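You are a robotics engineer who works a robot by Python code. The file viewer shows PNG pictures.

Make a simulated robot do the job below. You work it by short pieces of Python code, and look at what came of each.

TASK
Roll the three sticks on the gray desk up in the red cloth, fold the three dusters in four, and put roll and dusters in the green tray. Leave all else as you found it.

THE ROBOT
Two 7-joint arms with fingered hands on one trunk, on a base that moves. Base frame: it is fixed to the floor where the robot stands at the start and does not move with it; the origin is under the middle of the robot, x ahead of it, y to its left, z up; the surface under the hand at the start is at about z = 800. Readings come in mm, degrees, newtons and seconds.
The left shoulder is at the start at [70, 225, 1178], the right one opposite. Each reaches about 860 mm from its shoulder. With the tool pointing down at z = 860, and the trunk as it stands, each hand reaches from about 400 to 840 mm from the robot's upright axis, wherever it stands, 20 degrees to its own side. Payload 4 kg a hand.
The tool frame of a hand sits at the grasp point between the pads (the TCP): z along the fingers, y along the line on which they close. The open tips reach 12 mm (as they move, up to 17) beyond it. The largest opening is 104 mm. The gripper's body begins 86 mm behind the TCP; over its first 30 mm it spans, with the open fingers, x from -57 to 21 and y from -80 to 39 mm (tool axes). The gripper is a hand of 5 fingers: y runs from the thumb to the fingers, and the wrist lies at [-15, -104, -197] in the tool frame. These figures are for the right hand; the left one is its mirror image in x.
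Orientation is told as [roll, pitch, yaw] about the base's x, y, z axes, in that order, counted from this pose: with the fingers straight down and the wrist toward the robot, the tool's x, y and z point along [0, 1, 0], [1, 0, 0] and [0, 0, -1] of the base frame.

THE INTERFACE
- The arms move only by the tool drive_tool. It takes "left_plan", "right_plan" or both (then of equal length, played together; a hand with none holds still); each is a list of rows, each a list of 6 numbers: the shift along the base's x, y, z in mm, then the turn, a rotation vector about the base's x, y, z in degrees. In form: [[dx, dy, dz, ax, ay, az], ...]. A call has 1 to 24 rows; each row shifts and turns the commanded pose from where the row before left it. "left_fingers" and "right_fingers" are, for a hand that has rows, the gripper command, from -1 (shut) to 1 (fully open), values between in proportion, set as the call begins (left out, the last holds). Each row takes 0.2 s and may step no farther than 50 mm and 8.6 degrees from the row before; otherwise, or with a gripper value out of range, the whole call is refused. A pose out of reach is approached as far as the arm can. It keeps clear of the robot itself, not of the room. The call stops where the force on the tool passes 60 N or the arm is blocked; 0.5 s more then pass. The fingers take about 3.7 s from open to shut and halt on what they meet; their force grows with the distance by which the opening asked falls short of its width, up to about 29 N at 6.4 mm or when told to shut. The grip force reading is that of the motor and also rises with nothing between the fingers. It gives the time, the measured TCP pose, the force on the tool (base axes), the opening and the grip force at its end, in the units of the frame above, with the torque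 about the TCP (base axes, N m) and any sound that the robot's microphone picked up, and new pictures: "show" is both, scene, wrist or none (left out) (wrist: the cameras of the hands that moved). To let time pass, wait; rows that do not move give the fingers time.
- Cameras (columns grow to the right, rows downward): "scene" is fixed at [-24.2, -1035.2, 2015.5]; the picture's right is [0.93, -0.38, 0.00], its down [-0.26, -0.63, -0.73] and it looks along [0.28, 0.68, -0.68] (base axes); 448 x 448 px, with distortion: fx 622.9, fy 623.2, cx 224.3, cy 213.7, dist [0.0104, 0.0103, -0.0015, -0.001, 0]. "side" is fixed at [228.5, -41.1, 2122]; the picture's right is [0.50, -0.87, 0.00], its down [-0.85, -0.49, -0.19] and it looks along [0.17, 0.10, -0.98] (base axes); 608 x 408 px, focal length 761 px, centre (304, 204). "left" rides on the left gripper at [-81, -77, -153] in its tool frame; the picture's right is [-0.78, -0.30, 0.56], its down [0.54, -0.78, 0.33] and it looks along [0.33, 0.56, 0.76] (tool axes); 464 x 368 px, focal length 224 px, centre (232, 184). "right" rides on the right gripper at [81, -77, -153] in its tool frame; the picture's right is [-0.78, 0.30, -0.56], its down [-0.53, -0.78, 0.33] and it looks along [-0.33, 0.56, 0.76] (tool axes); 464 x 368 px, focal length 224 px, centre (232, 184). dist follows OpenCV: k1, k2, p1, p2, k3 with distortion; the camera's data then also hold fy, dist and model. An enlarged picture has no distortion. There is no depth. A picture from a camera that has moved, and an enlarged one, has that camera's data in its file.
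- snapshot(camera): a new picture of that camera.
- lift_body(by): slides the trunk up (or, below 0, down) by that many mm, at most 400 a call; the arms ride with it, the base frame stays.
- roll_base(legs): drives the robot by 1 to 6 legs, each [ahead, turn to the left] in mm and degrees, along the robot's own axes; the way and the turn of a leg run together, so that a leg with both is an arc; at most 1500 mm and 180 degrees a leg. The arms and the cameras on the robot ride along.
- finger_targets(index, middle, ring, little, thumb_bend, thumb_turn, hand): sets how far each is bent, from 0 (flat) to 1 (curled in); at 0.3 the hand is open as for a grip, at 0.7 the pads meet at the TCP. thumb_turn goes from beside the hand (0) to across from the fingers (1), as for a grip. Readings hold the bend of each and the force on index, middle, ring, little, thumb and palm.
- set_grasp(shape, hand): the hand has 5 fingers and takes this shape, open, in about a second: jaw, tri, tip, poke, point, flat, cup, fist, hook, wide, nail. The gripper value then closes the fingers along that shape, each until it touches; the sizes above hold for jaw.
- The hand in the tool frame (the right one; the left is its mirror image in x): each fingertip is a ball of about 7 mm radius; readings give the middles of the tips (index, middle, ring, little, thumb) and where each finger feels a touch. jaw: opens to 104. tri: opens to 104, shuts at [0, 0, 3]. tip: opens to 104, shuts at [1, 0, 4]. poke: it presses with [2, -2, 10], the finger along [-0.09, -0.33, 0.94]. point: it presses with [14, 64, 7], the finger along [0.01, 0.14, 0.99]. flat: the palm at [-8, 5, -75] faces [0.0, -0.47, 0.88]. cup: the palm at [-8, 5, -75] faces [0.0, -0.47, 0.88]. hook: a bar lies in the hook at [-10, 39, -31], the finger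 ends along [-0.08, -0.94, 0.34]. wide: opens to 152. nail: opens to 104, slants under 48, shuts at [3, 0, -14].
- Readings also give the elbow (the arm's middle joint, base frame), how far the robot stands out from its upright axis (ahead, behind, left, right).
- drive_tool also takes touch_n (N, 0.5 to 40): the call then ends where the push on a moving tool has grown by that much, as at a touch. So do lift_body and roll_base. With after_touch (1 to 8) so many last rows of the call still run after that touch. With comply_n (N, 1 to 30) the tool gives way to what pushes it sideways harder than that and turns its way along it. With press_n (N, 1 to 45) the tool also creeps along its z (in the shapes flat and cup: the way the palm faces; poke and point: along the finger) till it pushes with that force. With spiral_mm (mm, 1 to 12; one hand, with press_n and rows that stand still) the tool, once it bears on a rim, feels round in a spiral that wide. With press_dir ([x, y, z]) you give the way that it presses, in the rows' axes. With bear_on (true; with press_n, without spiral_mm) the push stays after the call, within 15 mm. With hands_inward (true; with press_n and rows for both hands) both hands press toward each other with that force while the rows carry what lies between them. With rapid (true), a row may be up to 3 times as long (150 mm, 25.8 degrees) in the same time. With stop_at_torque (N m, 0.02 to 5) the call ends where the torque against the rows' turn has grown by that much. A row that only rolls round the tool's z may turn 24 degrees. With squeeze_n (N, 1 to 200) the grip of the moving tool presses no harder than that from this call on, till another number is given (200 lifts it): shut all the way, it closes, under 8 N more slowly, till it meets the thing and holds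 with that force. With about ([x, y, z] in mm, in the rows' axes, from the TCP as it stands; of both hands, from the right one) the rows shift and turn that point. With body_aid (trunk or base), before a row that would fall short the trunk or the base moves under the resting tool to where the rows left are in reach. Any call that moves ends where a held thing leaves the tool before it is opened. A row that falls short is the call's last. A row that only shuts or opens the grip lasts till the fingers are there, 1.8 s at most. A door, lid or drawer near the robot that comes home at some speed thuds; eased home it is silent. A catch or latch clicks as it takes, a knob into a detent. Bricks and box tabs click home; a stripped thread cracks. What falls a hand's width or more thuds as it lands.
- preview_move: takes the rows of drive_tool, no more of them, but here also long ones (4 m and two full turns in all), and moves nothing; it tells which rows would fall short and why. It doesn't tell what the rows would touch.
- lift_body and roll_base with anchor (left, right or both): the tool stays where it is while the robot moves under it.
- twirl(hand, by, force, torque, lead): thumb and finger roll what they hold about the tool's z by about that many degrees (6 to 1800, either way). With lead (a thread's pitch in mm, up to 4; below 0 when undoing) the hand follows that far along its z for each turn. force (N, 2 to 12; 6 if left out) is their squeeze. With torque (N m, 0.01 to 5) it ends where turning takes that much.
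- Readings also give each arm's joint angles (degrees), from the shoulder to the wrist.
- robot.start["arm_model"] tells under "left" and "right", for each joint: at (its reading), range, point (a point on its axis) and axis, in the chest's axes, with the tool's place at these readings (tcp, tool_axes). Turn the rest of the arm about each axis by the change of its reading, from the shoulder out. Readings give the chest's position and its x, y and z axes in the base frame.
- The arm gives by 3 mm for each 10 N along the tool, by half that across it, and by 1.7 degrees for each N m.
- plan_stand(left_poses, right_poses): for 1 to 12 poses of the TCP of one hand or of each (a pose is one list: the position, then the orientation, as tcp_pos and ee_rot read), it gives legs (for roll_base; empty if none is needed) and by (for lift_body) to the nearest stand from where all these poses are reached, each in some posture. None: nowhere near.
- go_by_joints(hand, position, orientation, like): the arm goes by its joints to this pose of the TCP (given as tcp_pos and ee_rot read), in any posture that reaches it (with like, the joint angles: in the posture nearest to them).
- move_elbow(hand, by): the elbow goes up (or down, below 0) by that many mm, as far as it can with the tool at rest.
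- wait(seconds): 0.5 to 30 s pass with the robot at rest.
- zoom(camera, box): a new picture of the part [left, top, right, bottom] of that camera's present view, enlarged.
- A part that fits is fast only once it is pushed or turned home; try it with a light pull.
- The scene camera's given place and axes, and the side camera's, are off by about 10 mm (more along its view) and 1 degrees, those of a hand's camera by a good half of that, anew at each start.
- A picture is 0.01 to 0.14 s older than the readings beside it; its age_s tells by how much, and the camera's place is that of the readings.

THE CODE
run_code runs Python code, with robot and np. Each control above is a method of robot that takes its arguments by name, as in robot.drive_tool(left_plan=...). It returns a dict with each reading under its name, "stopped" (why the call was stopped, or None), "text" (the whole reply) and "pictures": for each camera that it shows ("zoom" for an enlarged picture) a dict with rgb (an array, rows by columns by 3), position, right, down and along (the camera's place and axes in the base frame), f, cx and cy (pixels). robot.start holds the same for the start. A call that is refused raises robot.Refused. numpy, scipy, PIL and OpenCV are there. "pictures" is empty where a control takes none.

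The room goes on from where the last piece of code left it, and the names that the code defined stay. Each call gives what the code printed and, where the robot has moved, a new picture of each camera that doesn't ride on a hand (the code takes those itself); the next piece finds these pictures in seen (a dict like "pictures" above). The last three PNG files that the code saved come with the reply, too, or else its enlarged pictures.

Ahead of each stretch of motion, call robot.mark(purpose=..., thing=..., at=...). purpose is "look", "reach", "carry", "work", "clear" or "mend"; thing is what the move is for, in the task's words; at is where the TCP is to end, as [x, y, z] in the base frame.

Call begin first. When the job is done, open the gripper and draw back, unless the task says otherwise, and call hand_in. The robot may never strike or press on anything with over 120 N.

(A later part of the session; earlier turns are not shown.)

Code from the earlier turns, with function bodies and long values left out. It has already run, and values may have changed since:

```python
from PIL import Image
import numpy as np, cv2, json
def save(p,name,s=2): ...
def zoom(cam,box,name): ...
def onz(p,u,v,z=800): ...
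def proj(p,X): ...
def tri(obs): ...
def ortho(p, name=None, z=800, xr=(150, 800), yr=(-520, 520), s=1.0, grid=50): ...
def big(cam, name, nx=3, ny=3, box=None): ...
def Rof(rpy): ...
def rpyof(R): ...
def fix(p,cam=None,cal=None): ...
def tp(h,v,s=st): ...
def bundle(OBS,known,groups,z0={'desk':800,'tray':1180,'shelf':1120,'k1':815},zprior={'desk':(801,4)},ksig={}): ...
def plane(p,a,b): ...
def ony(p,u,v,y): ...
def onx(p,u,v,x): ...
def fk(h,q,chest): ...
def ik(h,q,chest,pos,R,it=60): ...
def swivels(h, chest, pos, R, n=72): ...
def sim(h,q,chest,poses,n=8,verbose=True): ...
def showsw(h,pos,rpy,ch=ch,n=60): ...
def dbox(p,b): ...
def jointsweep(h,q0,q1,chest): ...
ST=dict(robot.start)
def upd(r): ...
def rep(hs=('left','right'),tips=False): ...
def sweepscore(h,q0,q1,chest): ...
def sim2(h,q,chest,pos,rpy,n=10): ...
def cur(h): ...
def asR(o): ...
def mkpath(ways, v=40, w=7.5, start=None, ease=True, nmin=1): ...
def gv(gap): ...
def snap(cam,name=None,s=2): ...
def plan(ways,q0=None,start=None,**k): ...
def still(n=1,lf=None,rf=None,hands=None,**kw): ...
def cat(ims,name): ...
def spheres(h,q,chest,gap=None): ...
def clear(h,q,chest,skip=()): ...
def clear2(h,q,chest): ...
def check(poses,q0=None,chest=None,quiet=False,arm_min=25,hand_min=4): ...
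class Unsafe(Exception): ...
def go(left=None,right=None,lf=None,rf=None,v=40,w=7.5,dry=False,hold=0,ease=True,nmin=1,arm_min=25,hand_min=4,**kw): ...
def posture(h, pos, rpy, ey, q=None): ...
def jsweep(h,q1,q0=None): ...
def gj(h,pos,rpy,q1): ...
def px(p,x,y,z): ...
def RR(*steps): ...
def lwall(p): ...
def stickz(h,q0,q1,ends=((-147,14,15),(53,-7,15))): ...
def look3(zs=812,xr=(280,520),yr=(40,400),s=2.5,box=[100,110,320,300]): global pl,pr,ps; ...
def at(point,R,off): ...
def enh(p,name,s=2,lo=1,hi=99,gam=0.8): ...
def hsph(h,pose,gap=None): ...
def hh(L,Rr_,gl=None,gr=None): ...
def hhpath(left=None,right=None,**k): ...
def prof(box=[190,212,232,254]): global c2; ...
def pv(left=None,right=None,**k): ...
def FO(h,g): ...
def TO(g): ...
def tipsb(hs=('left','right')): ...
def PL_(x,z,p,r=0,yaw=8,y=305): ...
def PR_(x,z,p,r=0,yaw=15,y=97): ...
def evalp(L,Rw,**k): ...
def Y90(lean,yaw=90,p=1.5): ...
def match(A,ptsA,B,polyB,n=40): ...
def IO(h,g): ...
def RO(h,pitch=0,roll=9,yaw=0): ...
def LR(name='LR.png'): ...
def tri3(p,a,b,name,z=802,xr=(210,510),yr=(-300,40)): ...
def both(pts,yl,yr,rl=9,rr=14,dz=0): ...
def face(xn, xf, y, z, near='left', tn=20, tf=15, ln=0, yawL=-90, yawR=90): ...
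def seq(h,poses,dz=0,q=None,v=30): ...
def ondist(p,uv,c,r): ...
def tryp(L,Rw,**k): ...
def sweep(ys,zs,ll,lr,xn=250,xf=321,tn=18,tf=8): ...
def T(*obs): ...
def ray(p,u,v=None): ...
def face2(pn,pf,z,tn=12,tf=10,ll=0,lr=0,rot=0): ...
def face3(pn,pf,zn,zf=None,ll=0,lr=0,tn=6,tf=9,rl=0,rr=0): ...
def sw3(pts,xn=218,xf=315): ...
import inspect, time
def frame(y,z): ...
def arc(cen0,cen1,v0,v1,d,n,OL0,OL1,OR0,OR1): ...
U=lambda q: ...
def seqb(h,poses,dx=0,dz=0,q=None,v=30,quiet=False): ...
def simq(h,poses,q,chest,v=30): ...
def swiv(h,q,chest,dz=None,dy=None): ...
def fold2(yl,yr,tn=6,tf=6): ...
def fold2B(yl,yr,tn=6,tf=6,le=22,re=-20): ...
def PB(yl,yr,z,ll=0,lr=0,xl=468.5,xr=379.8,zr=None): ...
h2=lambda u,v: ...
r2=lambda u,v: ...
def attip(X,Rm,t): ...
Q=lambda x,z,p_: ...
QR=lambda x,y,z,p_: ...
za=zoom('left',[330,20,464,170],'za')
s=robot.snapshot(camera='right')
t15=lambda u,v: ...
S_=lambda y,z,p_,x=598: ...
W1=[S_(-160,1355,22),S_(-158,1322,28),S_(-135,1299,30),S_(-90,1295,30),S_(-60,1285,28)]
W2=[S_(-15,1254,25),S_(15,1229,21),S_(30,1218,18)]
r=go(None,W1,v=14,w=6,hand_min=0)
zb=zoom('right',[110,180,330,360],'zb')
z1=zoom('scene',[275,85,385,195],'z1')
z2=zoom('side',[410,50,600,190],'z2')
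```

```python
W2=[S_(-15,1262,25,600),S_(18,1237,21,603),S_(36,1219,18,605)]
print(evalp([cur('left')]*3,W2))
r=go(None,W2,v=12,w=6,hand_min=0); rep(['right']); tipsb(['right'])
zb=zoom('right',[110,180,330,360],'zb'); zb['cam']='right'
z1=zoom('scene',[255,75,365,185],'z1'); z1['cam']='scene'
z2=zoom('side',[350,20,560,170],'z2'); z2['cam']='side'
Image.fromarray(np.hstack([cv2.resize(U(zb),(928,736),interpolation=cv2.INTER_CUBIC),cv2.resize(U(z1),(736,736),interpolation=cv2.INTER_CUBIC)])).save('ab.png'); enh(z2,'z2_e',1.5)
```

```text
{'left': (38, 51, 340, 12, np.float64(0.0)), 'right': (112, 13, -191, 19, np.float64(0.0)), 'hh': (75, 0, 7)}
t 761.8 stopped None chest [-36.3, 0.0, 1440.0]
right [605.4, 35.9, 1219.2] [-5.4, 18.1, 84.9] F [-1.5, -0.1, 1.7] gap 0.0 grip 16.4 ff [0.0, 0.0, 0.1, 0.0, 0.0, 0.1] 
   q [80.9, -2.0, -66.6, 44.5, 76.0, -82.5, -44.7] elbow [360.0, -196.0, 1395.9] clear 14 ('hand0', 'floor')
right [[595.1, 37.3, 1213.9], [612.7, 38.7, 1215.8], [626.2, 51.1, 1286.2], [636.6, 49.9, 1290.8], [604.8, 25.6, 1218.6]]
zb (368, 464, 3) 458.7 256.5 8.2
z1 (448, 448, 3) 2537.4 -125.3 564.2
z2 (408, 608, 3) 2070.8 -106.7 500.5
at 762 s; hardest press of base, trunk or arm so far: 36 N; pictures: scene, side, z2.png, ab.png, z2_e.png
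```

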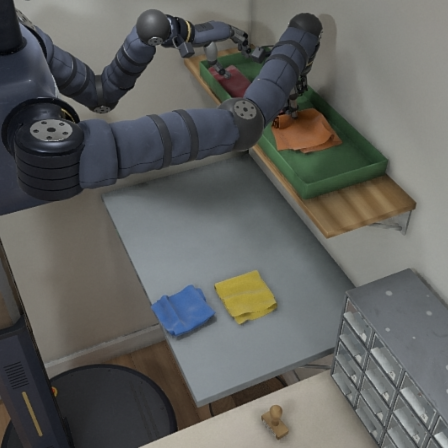

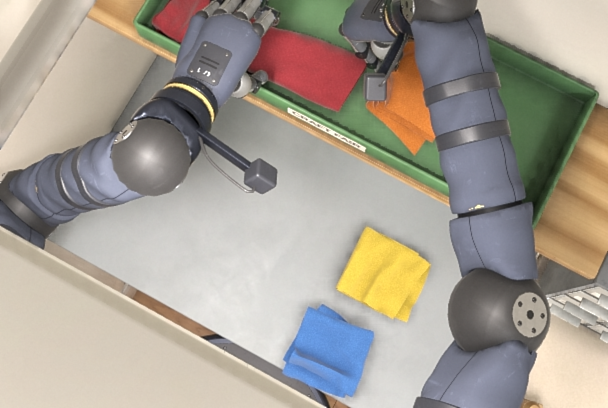

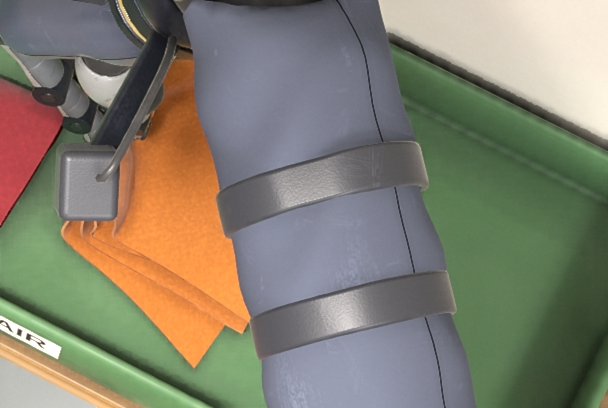

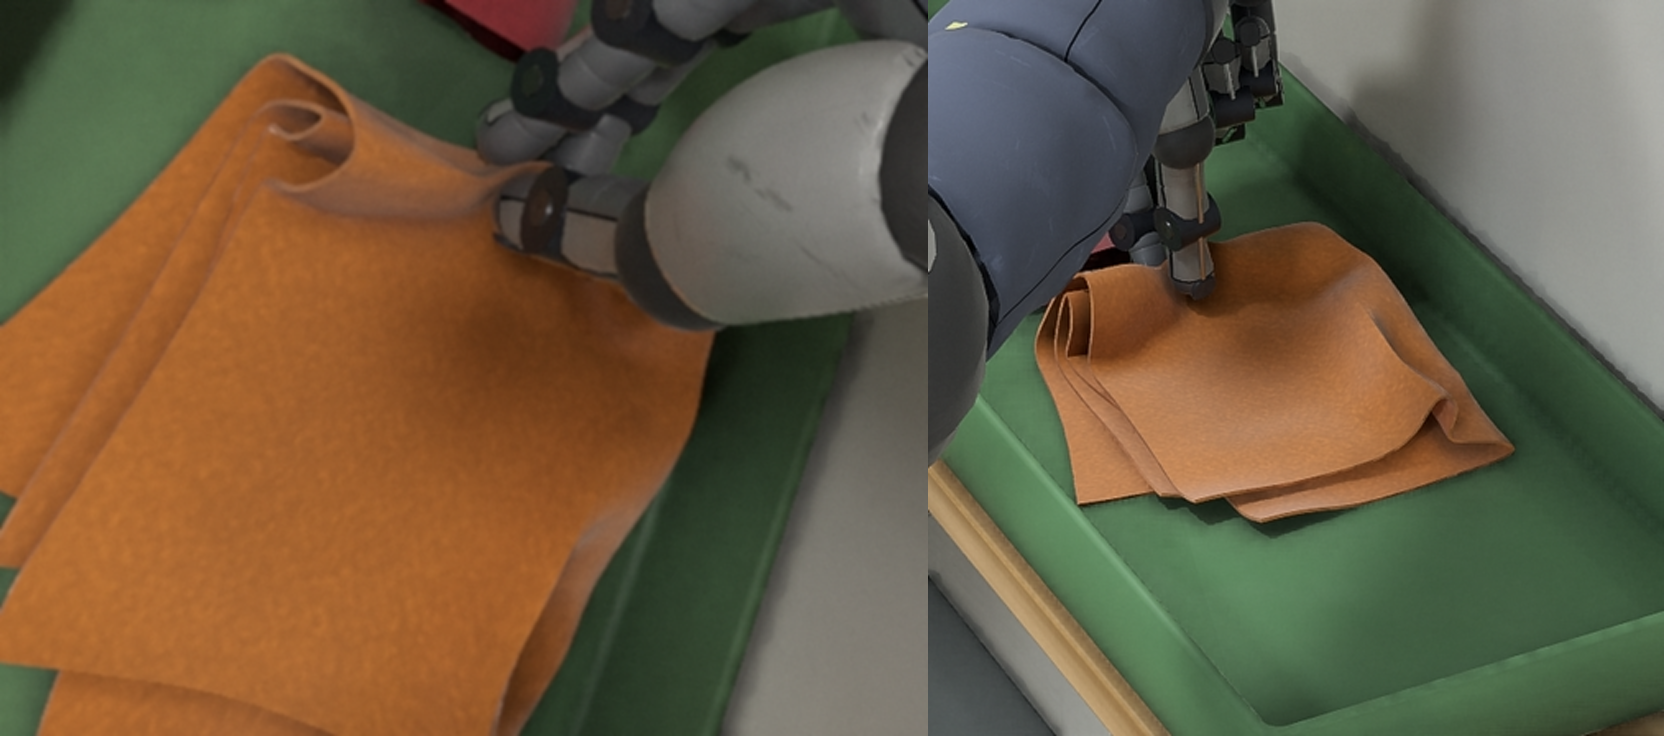

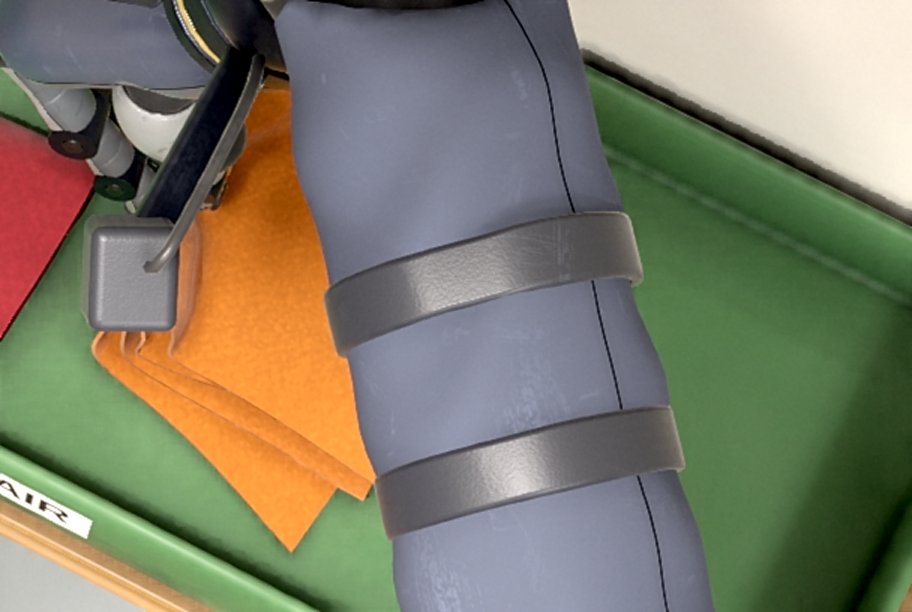

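```python
z1=zoom('scene',[265,100,350,160],'z1'); z1['cam']='scene'; S=fix(z1); enh(z1,'z1_e',3)
ortho(S,'o1.png',z=1198,xr=(490,700),yr=(-140,70),s=5,grid=25)
```

```text
z1 (448, 448, 3) 3284.3 -214.6 664.5
at 762 s; hardest press of base, trunk or arm so far: 36 N; pictures: z1.png, z1_e.png, o1.png
```

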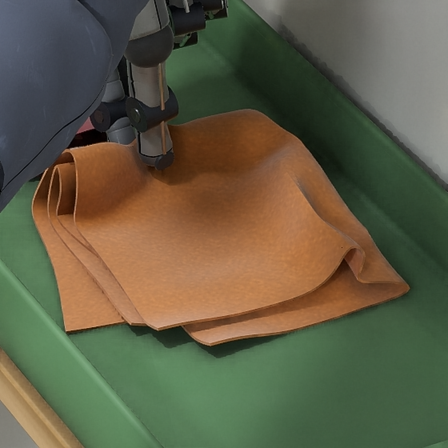

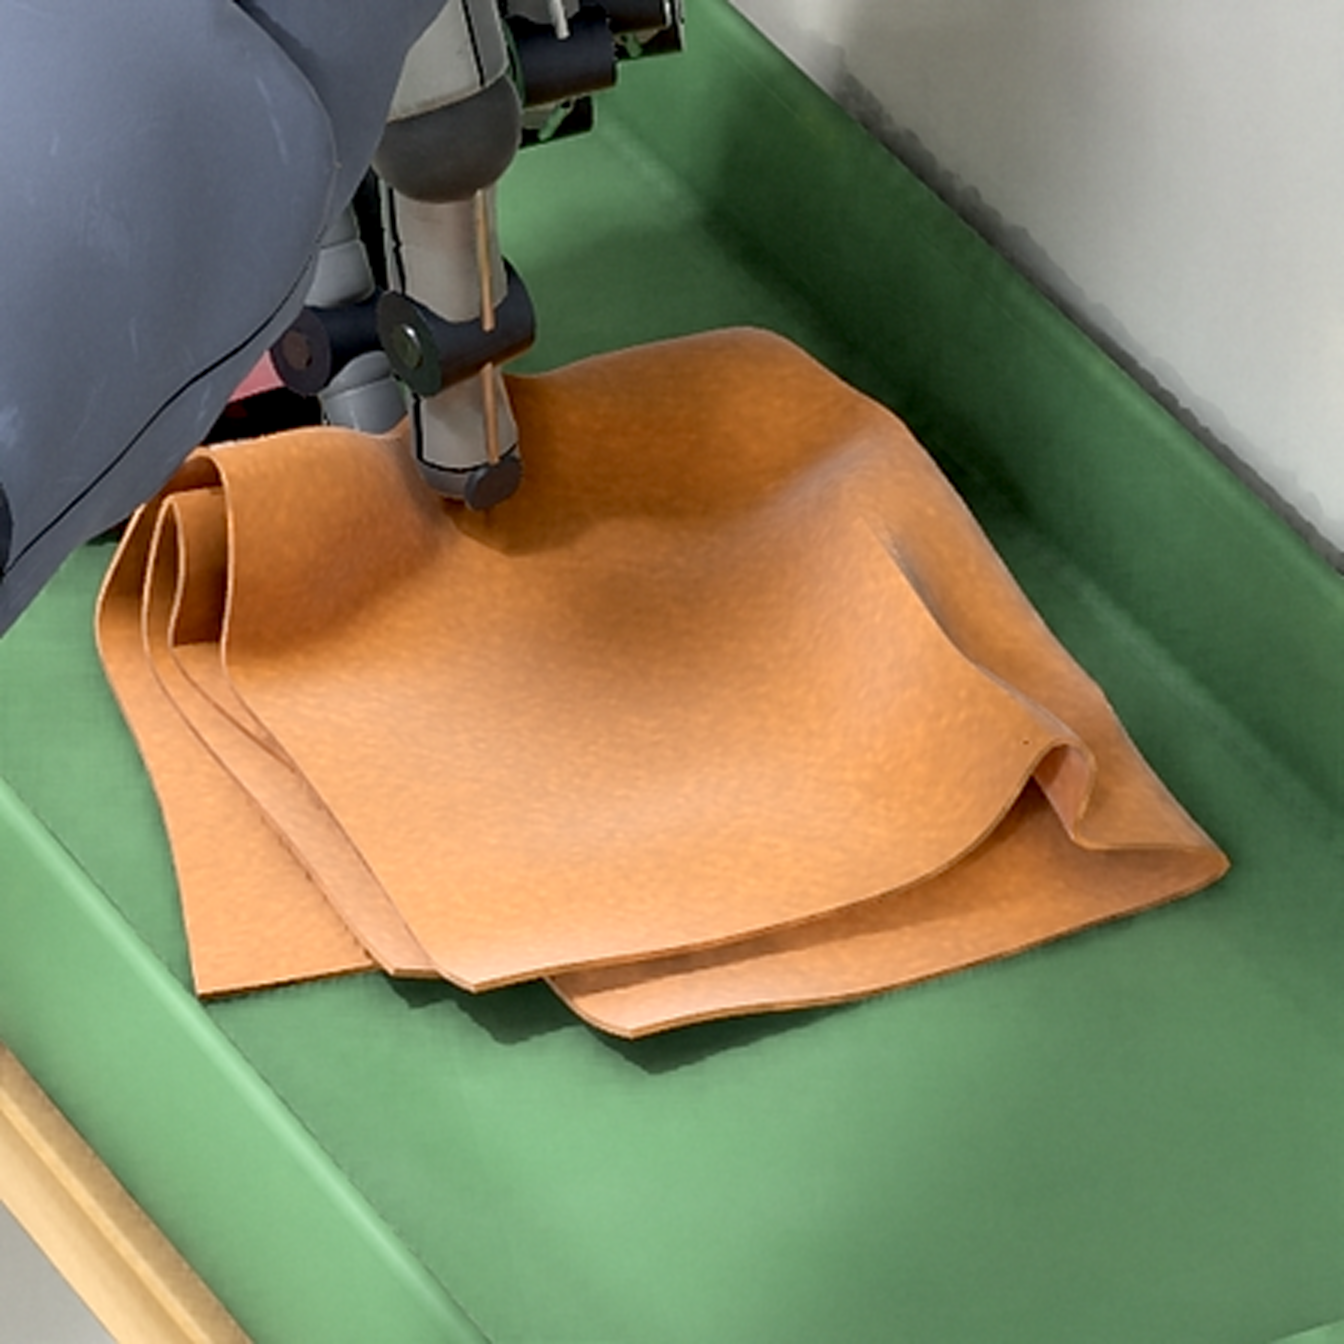

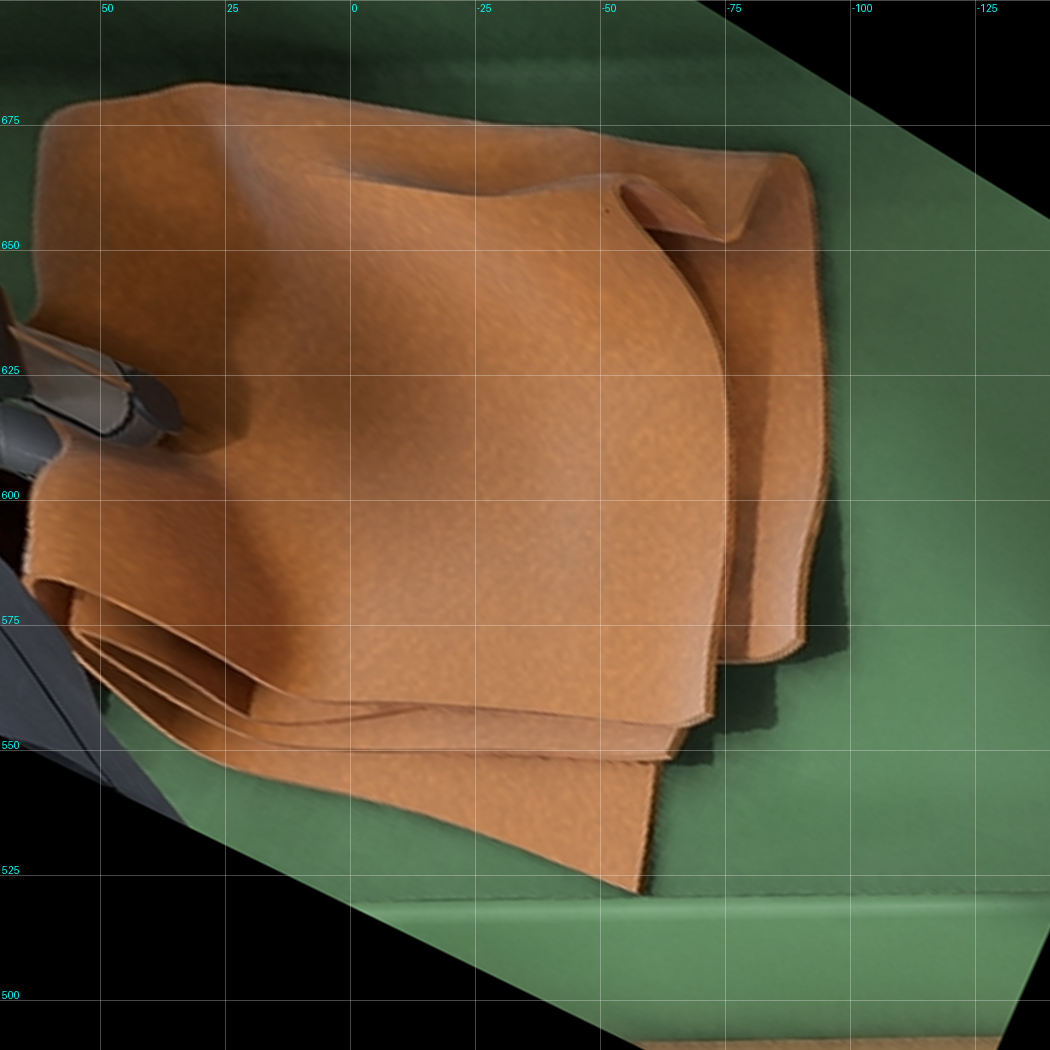

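```python
robot.mark(purpose='clear',thing='orange duster',at=[580,-40,1290])
r=upd(robot.drive_tool(right_plan=[[0,0,0.7,0,0,0]]*3,right_fingers=gv(26)))
Rw=[((604,40,1235),RO('right',17,-5,85)),((598,30,1270),RO('right',12,-3,80)),((575,-40,1300),RO('right',2,4,45)),((560,-70,1300),RO('right',-3,8,5))]
print(evalp([cur('left')]*4,Rw))
r=go(None,Rw,v=18,w=7,hand_min=0); rep(['right'])
time.sleep(1)
b=big('right',None,2,2); Image.fromarray(b['rgb']).save('Rb.png')
z1=zoom('scene',[255,90,355,170],'z1'); z1['cam']='scene'; enh(z1,'z1_e',2.5)
p=big('side',None,2,2,box=[300,0,608,240]); tri3(p,b,z1,'t3.png',z=1199,xr=(490,700),yr=(-140,90))
```

```text
{'left': (38, 51, 340, 12, np.float64(0.0)), 'right': (113, 32, -201, 22, np.float64(0.0)), 'hh': (66, 0, 7)}
t 767.0 stopped None chest [-36.2, 0.1, 1439.4]
right [559.3, -70.5, 1300.2] [8.4, -3.0, 5.3] F [-0.8, -0.1, 1.4] gap 27.1 grip 0.0 ff [0.0, 0.1, 0.0, 0.1, 0.1, 0.1] 
   q [76.5, 31.9, -63.9, 102.9, 51.7, -83.5, 60.3] elbow [317.0, -384.0, 1381.0] clear 69 ('hand4', 'tray_f')
z1 (448, 448, 3) 2791.8 -137.9 598.3
at 767 s; hardest press of base, trunk or arm so far: 36 N; pictures: scene, side, z1.png, z1_e.png, t3.png
```

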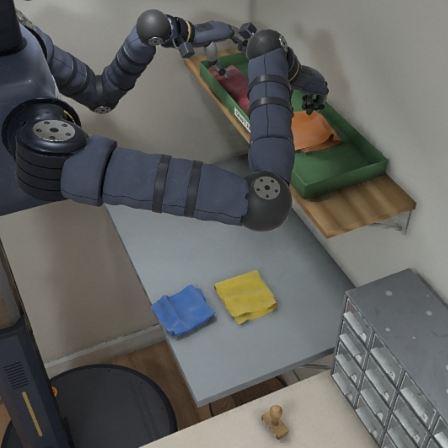

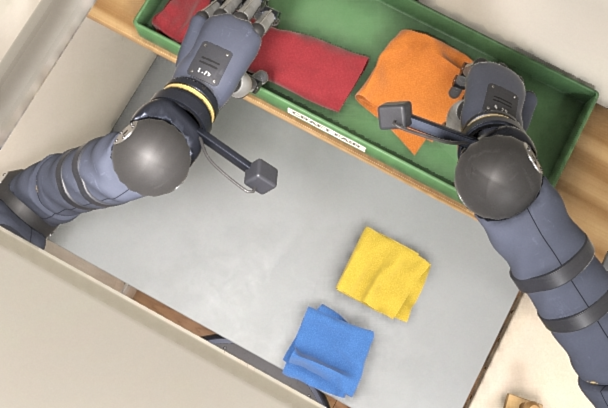

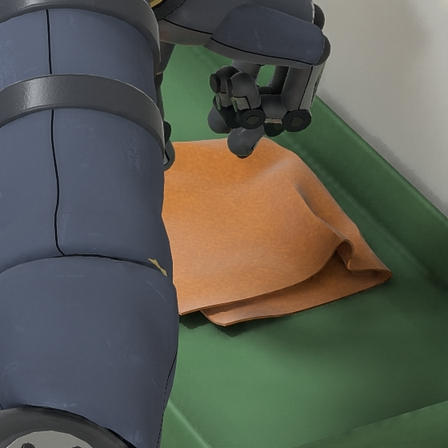

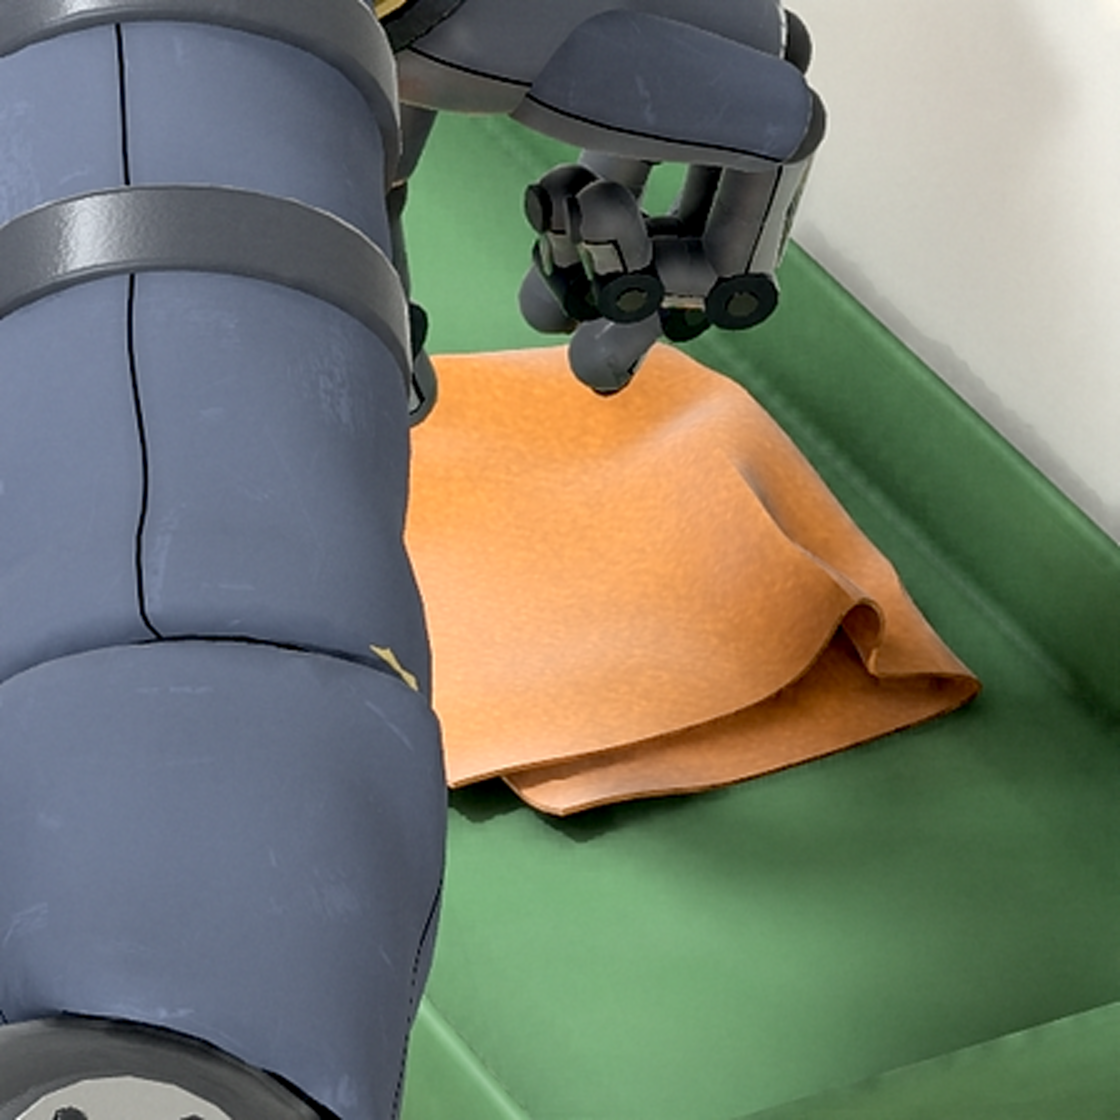

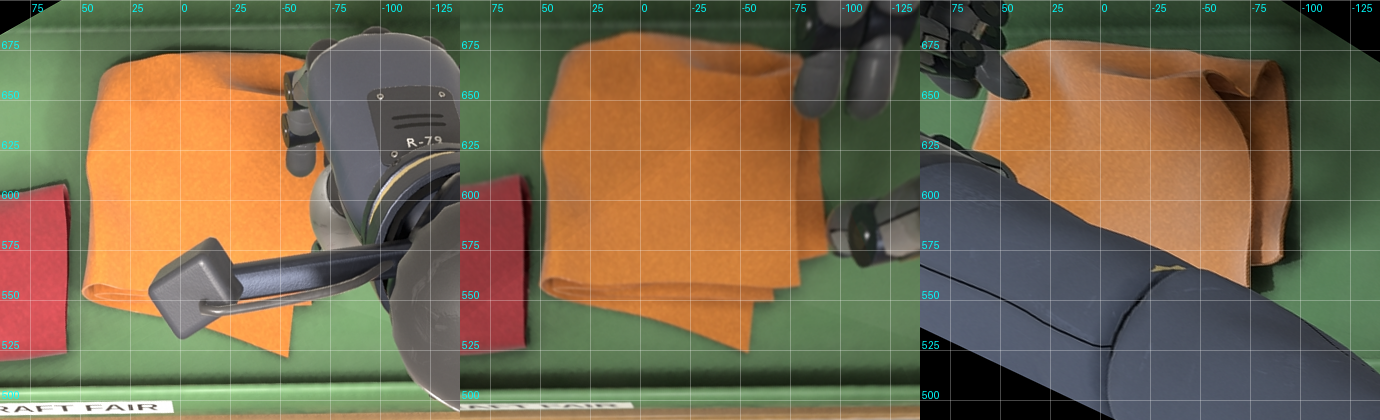

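```python
import time, inspect
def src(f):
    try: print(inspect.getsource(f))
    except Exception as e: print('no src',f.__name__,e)
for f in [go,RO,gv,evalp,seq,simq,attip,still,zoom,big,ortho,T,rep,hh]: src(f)
rep(tips=True)
```

```text
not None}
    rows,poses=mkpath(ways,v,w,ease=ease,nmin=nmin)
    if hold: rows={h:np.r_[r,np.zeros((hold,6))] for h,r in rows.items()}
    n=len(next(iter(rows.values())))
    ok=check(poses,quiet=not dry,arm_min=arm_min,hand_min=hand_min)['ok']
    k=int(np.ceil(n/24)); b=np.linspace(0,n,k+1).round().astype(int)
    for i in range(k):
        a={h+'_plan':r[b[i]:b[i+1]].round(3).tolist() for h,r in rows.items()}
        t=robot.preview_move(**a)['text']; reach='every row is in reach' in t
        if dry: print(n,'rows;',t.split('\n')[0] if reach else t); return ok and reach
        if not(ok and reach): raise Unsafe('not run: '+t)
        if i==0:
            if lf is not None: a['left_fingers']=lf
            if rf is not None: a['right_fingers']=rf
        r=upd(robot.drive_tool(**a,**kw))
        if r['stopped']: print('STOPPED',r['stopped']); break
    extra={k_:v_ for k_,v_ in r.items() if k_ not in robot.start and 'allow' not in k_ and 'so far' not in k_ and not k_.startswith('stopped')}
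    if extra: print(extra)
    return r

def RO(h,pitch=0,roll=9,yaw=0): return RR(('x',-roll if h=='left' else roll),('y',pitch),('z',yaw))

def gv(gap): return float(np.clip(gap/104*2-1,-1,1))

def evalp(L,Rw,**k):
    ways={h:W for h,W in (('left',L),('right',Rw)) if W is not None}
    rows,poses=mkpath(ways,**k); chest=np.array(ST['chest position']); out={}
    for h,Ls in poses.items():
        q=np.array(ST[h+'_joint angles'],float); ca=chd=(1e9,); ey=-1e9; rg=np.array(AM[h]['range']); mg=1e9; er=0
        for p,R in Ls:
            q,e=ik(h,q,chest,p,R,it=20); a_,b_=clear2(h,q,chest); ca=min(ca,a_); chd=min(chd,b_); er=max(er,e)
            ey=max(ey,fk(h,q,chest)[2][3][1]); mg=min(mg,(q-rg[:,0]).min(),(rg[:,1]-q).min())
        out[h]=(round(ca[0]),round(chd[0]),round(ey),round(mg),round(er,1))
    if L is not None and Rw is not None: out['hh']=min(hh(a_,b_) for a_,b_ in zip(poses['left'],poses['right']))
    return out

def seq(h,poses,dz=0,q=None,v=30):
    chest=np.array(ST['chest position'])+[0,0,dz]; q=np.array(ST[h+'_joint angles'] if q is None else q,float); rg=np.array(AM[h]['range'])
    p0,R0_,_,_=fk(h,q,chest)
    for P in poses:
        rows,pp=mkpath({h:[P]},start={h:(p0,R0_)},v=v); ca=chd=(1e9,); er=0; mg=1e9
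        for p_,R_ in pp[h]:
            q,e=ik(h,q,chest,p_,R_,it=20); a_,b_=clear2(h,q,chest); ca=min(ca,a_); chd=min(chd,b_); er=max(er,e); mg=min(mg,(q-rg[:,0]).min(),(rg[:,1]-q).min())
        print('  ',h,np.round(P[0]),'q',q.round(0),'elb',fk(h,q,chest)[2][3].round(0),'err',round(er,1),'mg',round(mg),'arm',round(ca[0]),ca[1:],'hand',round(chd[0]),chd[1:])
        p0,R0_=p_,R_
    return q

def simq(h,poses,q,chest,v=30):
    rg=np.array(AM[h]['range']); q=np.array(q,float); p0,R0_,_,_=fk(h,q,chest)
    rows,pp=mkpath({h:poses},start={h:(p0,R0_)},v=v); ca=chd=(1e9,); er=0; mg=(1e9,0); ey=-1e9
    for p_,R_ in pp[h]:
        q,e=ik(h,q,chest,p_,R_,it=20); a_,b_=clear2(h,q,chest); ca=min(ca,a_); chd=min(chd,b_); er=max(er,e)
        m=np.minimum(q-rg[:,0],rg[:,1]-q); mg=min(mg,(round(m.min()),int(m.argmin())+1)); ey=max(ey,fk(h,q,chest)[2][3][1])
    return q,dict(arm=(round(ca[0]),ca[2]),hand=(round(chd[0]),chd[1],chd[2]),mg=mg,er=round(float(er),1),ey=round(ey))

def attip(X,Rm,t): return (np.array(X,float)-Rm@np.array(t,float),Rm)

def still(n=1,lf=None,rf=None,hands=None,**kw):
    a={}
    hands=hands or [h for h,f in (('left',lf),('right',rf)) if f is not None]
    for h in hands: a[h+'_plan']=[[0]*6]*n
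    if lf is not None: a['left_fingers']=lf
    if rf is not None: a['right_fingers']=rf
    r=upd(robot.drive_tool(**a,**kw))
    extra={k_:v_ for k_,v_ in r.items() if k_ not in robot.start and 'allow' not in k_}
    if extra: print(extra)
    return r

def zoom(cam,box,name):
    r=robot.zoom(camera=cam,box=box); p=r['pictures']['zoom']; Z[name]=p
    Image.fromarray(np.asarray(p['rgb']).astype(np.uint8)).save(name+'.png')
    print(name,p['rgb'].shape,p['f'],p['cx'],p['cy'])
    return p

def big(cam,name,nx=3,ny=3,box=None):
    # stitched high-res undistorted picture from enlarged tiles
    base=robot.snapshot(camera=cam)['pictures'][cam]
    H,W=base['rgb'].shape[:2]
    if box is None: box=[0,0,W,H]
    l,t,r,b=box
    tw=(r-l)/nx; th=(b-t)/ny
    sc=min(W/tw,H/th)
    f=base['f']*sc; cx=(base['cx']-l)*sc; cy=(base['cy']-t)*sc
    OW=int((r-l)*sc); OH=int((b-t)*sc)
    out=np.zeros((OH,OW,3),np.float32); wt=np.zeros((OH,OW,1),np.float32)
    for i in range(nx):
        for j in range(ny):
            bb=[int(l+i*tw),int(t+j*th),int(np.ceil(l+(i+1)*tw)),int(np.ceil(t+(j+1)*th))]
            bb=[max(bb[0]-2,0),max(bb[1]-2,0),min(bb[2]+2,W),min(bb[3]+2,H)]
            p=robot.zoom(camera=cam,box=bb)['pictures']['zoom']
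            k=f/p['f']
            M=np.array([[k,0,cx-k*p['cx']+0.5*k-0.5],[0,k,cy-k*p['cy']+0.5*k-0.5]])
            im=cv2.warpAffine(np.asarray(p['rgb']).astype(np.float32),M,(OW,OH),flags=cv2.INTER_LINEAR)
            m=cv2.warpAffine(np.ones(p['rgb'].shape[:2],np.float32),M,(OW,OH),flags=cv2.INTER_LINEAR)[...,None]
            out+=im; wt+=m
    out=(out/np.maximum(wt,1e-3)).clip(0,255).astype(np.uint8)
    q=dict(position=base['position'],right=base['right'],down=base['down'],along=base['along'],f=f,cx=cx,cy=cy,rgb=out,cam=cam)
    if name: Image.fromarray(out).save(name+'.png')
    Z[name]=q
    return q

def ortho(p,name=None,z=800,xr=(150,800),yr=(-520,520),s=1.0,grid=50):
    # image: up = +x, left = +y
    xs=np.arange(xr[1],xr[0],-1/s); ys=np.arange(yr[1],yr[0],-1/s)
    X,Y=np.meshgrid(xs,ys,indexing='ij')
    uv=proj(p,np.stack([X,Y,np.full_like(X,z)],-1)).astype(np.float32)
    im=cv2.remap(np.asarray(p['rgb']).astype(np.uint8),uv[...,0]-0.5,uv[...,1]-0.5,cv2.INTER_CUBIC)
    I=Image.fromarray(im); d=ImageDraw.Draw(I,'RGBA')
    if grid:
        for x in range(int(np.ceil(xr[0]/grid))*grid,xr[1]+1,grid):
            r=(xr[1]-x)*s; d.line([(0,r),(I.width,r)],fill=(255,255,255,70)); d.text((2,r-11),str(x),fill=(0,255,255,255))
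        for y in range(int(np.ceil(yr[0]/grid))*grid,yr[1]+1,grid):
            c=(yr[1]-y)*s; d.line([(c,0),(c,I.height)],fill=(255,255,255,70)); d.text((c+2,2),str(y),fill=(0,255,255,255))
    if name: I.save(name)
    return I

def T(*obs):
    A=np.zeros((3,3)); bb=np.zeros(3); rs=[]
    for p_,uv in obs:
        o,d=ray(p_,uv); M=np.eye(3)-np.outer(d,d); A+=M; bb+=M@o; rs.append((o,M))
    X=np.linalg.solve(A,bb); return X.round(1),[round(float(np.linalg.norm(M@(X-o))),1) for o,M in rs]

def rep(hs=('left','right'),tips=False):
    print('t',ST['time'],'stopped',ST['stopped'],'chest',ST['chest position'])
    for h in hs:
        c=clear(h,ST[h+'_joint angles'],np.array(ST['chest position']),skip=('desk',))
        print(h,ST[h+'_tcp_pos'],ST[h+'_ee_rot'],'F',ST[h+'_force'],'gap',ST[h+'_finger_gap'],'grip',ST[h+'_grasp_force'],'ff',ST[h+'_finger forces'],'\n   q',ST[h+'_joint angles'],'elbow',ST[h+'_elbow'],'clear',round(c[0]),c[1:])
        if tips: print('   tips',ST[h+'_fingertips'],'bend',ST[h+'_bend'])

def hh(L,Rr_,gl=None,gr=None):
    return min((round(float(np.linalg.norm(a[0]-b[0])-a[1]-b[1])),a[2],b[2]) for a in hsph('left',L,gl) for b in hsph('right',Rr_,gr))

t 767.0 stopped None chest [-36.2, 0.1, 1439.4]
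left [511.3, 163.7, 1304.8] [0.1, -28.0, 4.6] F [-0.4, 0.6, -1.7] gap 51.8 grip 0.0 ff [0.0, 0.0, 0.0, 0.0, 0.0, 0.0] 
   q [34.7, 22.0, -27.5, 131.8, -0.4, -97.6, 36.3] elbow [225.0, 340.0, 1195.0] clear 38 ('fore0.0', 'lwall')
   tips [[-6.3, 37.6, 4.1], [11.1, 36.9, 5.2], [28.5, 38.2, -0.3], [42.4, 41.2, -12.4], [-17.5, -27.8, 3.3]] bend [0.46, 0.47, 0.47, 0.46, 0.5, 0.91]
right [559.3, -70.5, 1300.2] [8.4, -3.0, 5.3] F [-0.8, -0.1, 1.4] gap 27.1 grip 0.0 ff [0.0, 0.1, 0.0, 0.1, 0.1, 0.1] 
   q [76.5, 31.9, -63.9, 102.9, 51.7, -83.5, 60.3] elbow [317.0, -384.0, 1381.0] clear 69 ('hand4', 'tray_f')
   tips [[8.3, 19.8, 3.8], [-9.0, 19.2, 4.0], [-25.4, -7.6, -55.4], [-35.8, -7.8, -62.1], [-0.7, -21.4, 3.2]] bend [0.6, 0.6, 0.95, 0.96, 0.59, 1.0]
at 767 s; hardest press of base, trunk or arm so far: 36 N; pictures: none, as the robot has not moved
```

```python
from PIL import Image
s=robot.snapshot(camera='side'); p=s['pictures']['side']; Image.fromarray(p['rgb']).resize((1216,816)).save('side.png')
s=robot.snapshot(camera='right'); p=s['pictures']['right']; Image.fromarray(p['rgb']).resize((928,736)).save('right.png')
s=robot.snapshot(camera='scene'); p=s['pictures']['scene']; Image.fromarray(p['rgb']).resize((896,896)).save('scene.png')
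```

```text
at 767 s; hardest press of base, trunk or arm so far: 36 N; pictures: side.png, right.png, scene.png
```

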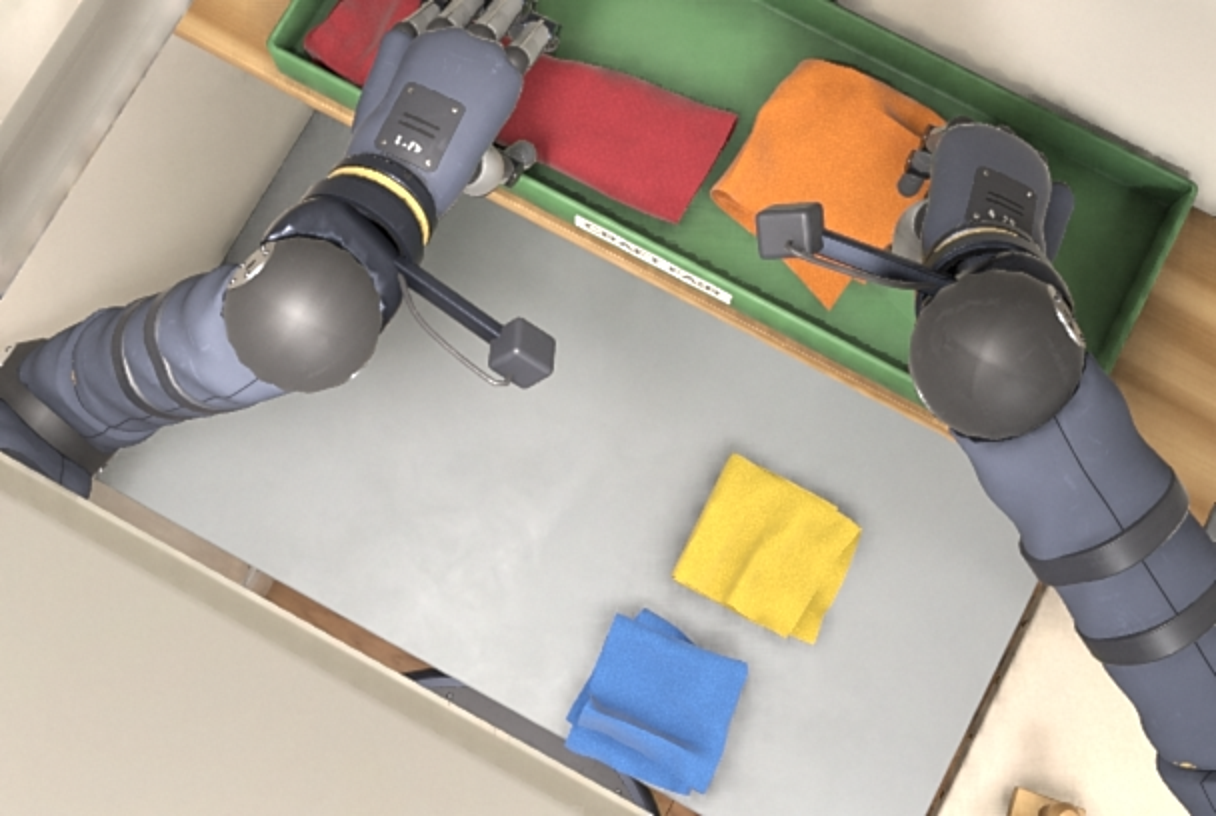

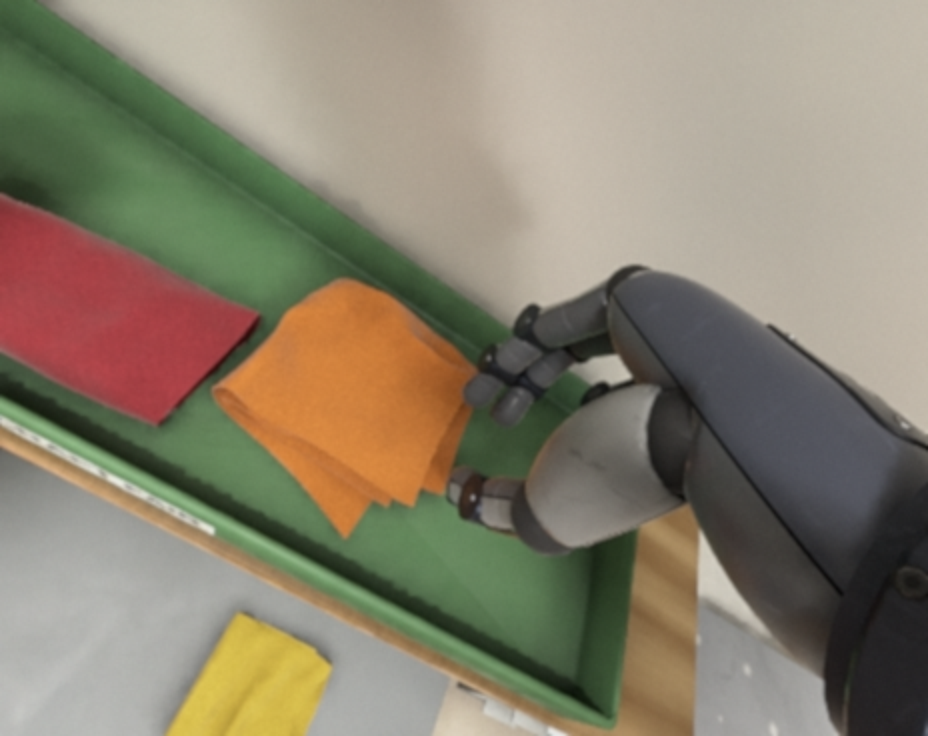

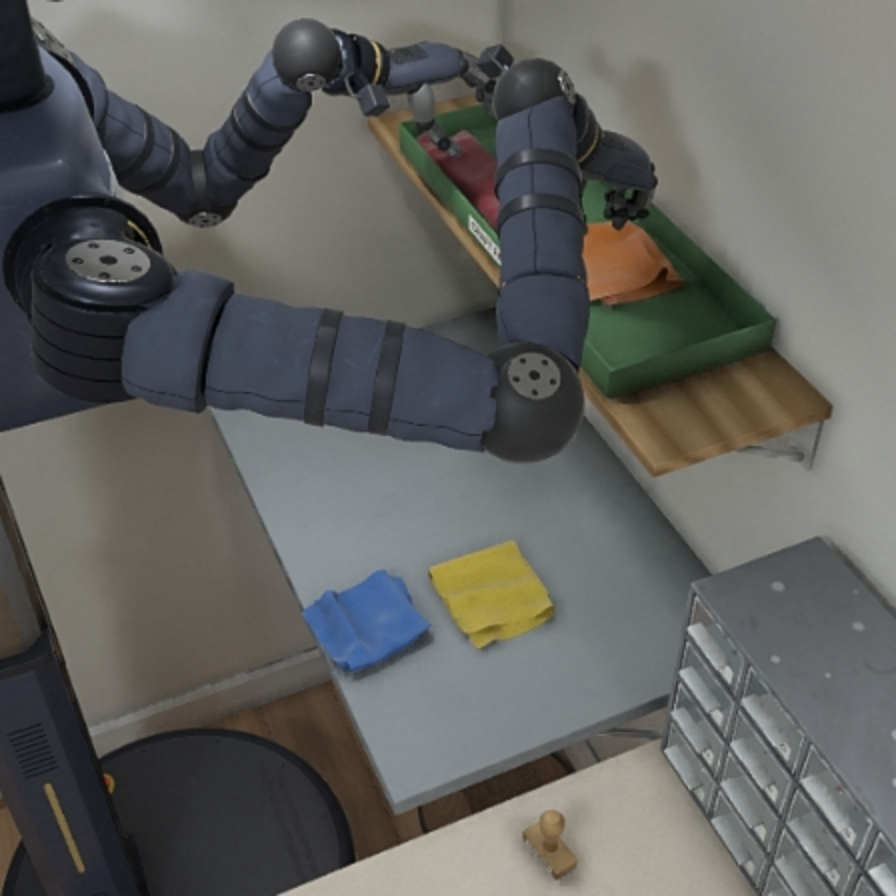

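```python
A=zoom('right',[95,125,265,285],'oR'); A['cam']='right'
enh(A,'oR_e.png',s=2)
B=big('side','oS',2,2,box=[340,10,520,170])
I=ortho(fix(A),'oRo.png',z=1198,xr=(490,700),yr=(-140,80),s=4,grid=20)
```

```text
oR (368, 464, 3) 516.1 351.6 135.7
at 767 s; hardest press of base, trunk or arm so far: 36 N; pictures: oR_e.png.png, oS.png, oRo.png
```

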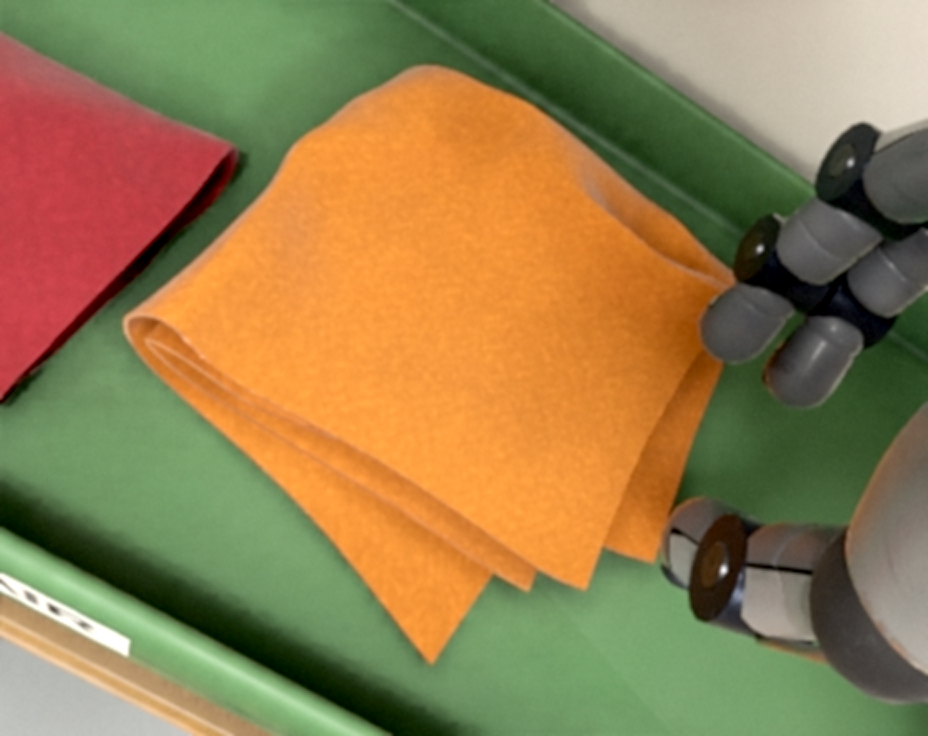

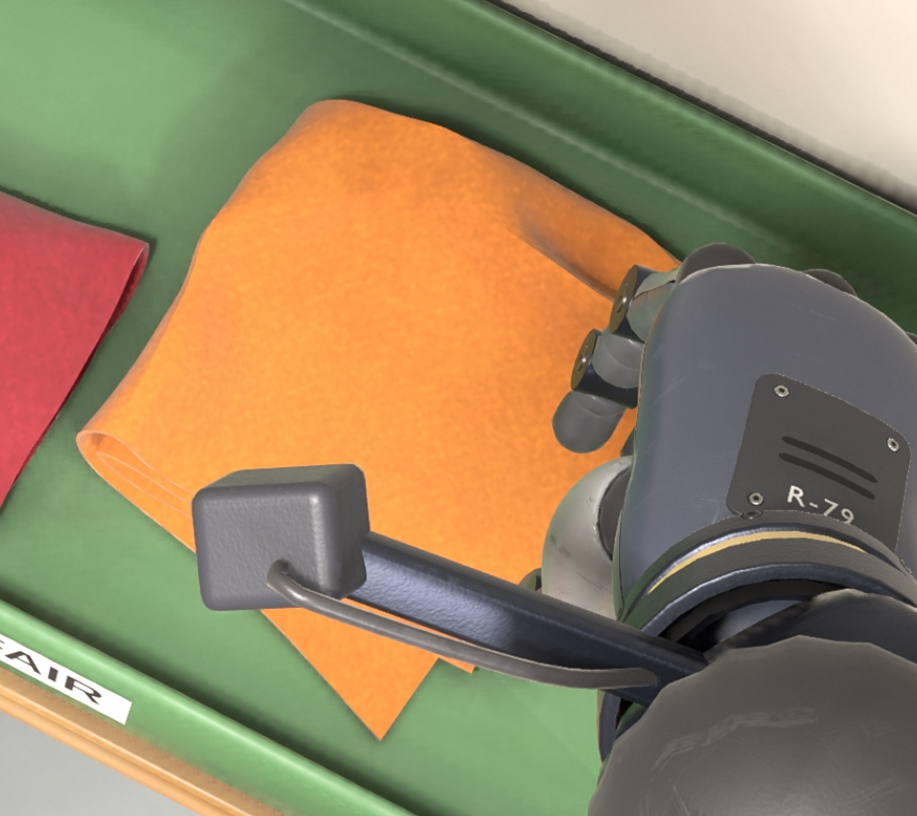

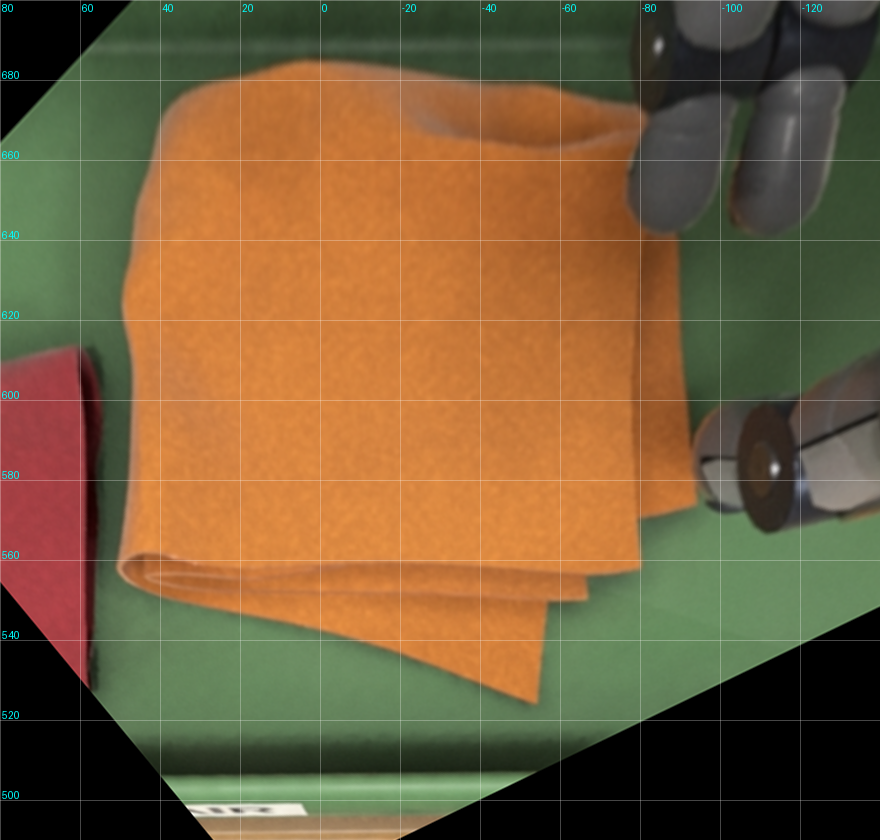

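```python
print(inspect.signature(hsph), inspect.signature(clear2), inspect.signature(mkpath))
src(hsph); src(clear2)
Rm=RO('right',-2,10,-25)
g=65
thumb=np.array([-0.5,-(g/2+7.5),3.0]); mid=np.array([-10,g/2+6,5.0]); idx=np.array([7,g/2+6.5,4.3])
Pt=np.array([535,-44,1194.5+1.5+7])
tcp=Pt-Rm@thumb
print('tcp',tcp.round(1),'mid',(tcp+Rm@mid).round(1),'idx',(tcp+Rm@idx).round(1))
seq('right',[(tcp+[0,0,25],Rm),(tcp,Rm),(tcp-13*Rm[:,1],Rm)])
for s_ in hsph('right',(tcp,Rm),g): 
    if s_[0][2]<1260: print(s_[2],s_[0].round(0),s_[1])
```

```text
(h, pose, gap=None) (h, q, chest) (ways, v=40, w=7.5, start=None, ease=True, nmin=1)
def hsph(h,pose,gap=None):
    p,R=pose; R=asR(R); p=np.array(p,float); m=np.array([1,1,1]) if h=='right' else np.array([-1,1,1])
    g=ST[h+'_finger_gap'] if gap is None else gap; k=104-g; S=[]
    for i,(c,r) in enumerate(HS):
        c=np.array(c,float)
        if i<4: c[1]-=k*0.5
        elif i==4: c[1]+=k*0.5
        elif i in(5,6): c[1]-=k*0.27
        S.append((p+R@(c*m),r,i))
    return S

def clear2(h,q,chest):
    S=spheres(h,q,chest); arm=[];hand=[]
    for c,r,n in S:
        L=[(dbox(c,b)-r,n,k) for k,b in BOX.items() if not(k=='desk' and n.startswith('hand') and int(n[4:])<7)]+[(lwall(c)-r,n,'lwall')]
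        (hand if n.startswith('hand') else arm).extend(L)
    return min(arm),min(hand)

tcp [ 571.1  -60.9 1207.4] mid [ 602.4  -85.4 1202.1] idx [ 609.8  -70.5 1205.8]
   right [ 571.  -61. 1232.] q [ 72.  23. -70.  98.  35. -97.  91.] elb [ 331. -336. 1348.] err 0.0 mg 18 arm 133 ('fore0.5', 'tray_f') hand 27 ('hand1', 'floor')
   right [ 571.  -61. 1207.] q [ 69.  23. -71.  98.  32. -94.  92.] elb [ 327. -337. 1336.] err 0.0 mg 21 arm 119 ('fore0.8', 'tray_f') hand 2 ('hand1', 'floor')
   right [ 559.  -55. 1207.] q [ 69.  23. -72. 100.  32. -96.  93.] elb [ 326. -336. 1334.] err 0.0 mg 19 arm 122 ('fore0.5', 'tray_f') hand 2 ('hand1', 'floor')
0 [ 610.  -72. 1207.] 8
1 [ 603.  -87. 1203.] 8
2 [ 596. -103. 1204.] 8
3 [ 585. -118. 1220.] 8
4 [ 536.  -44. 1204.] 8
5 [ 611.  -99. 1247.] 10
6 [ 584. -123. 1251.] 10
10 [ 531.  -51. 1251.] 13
at 767 s; hardest press of base, trunk or arm so far: 36 N; pictures: none, as the robot has not moved
```

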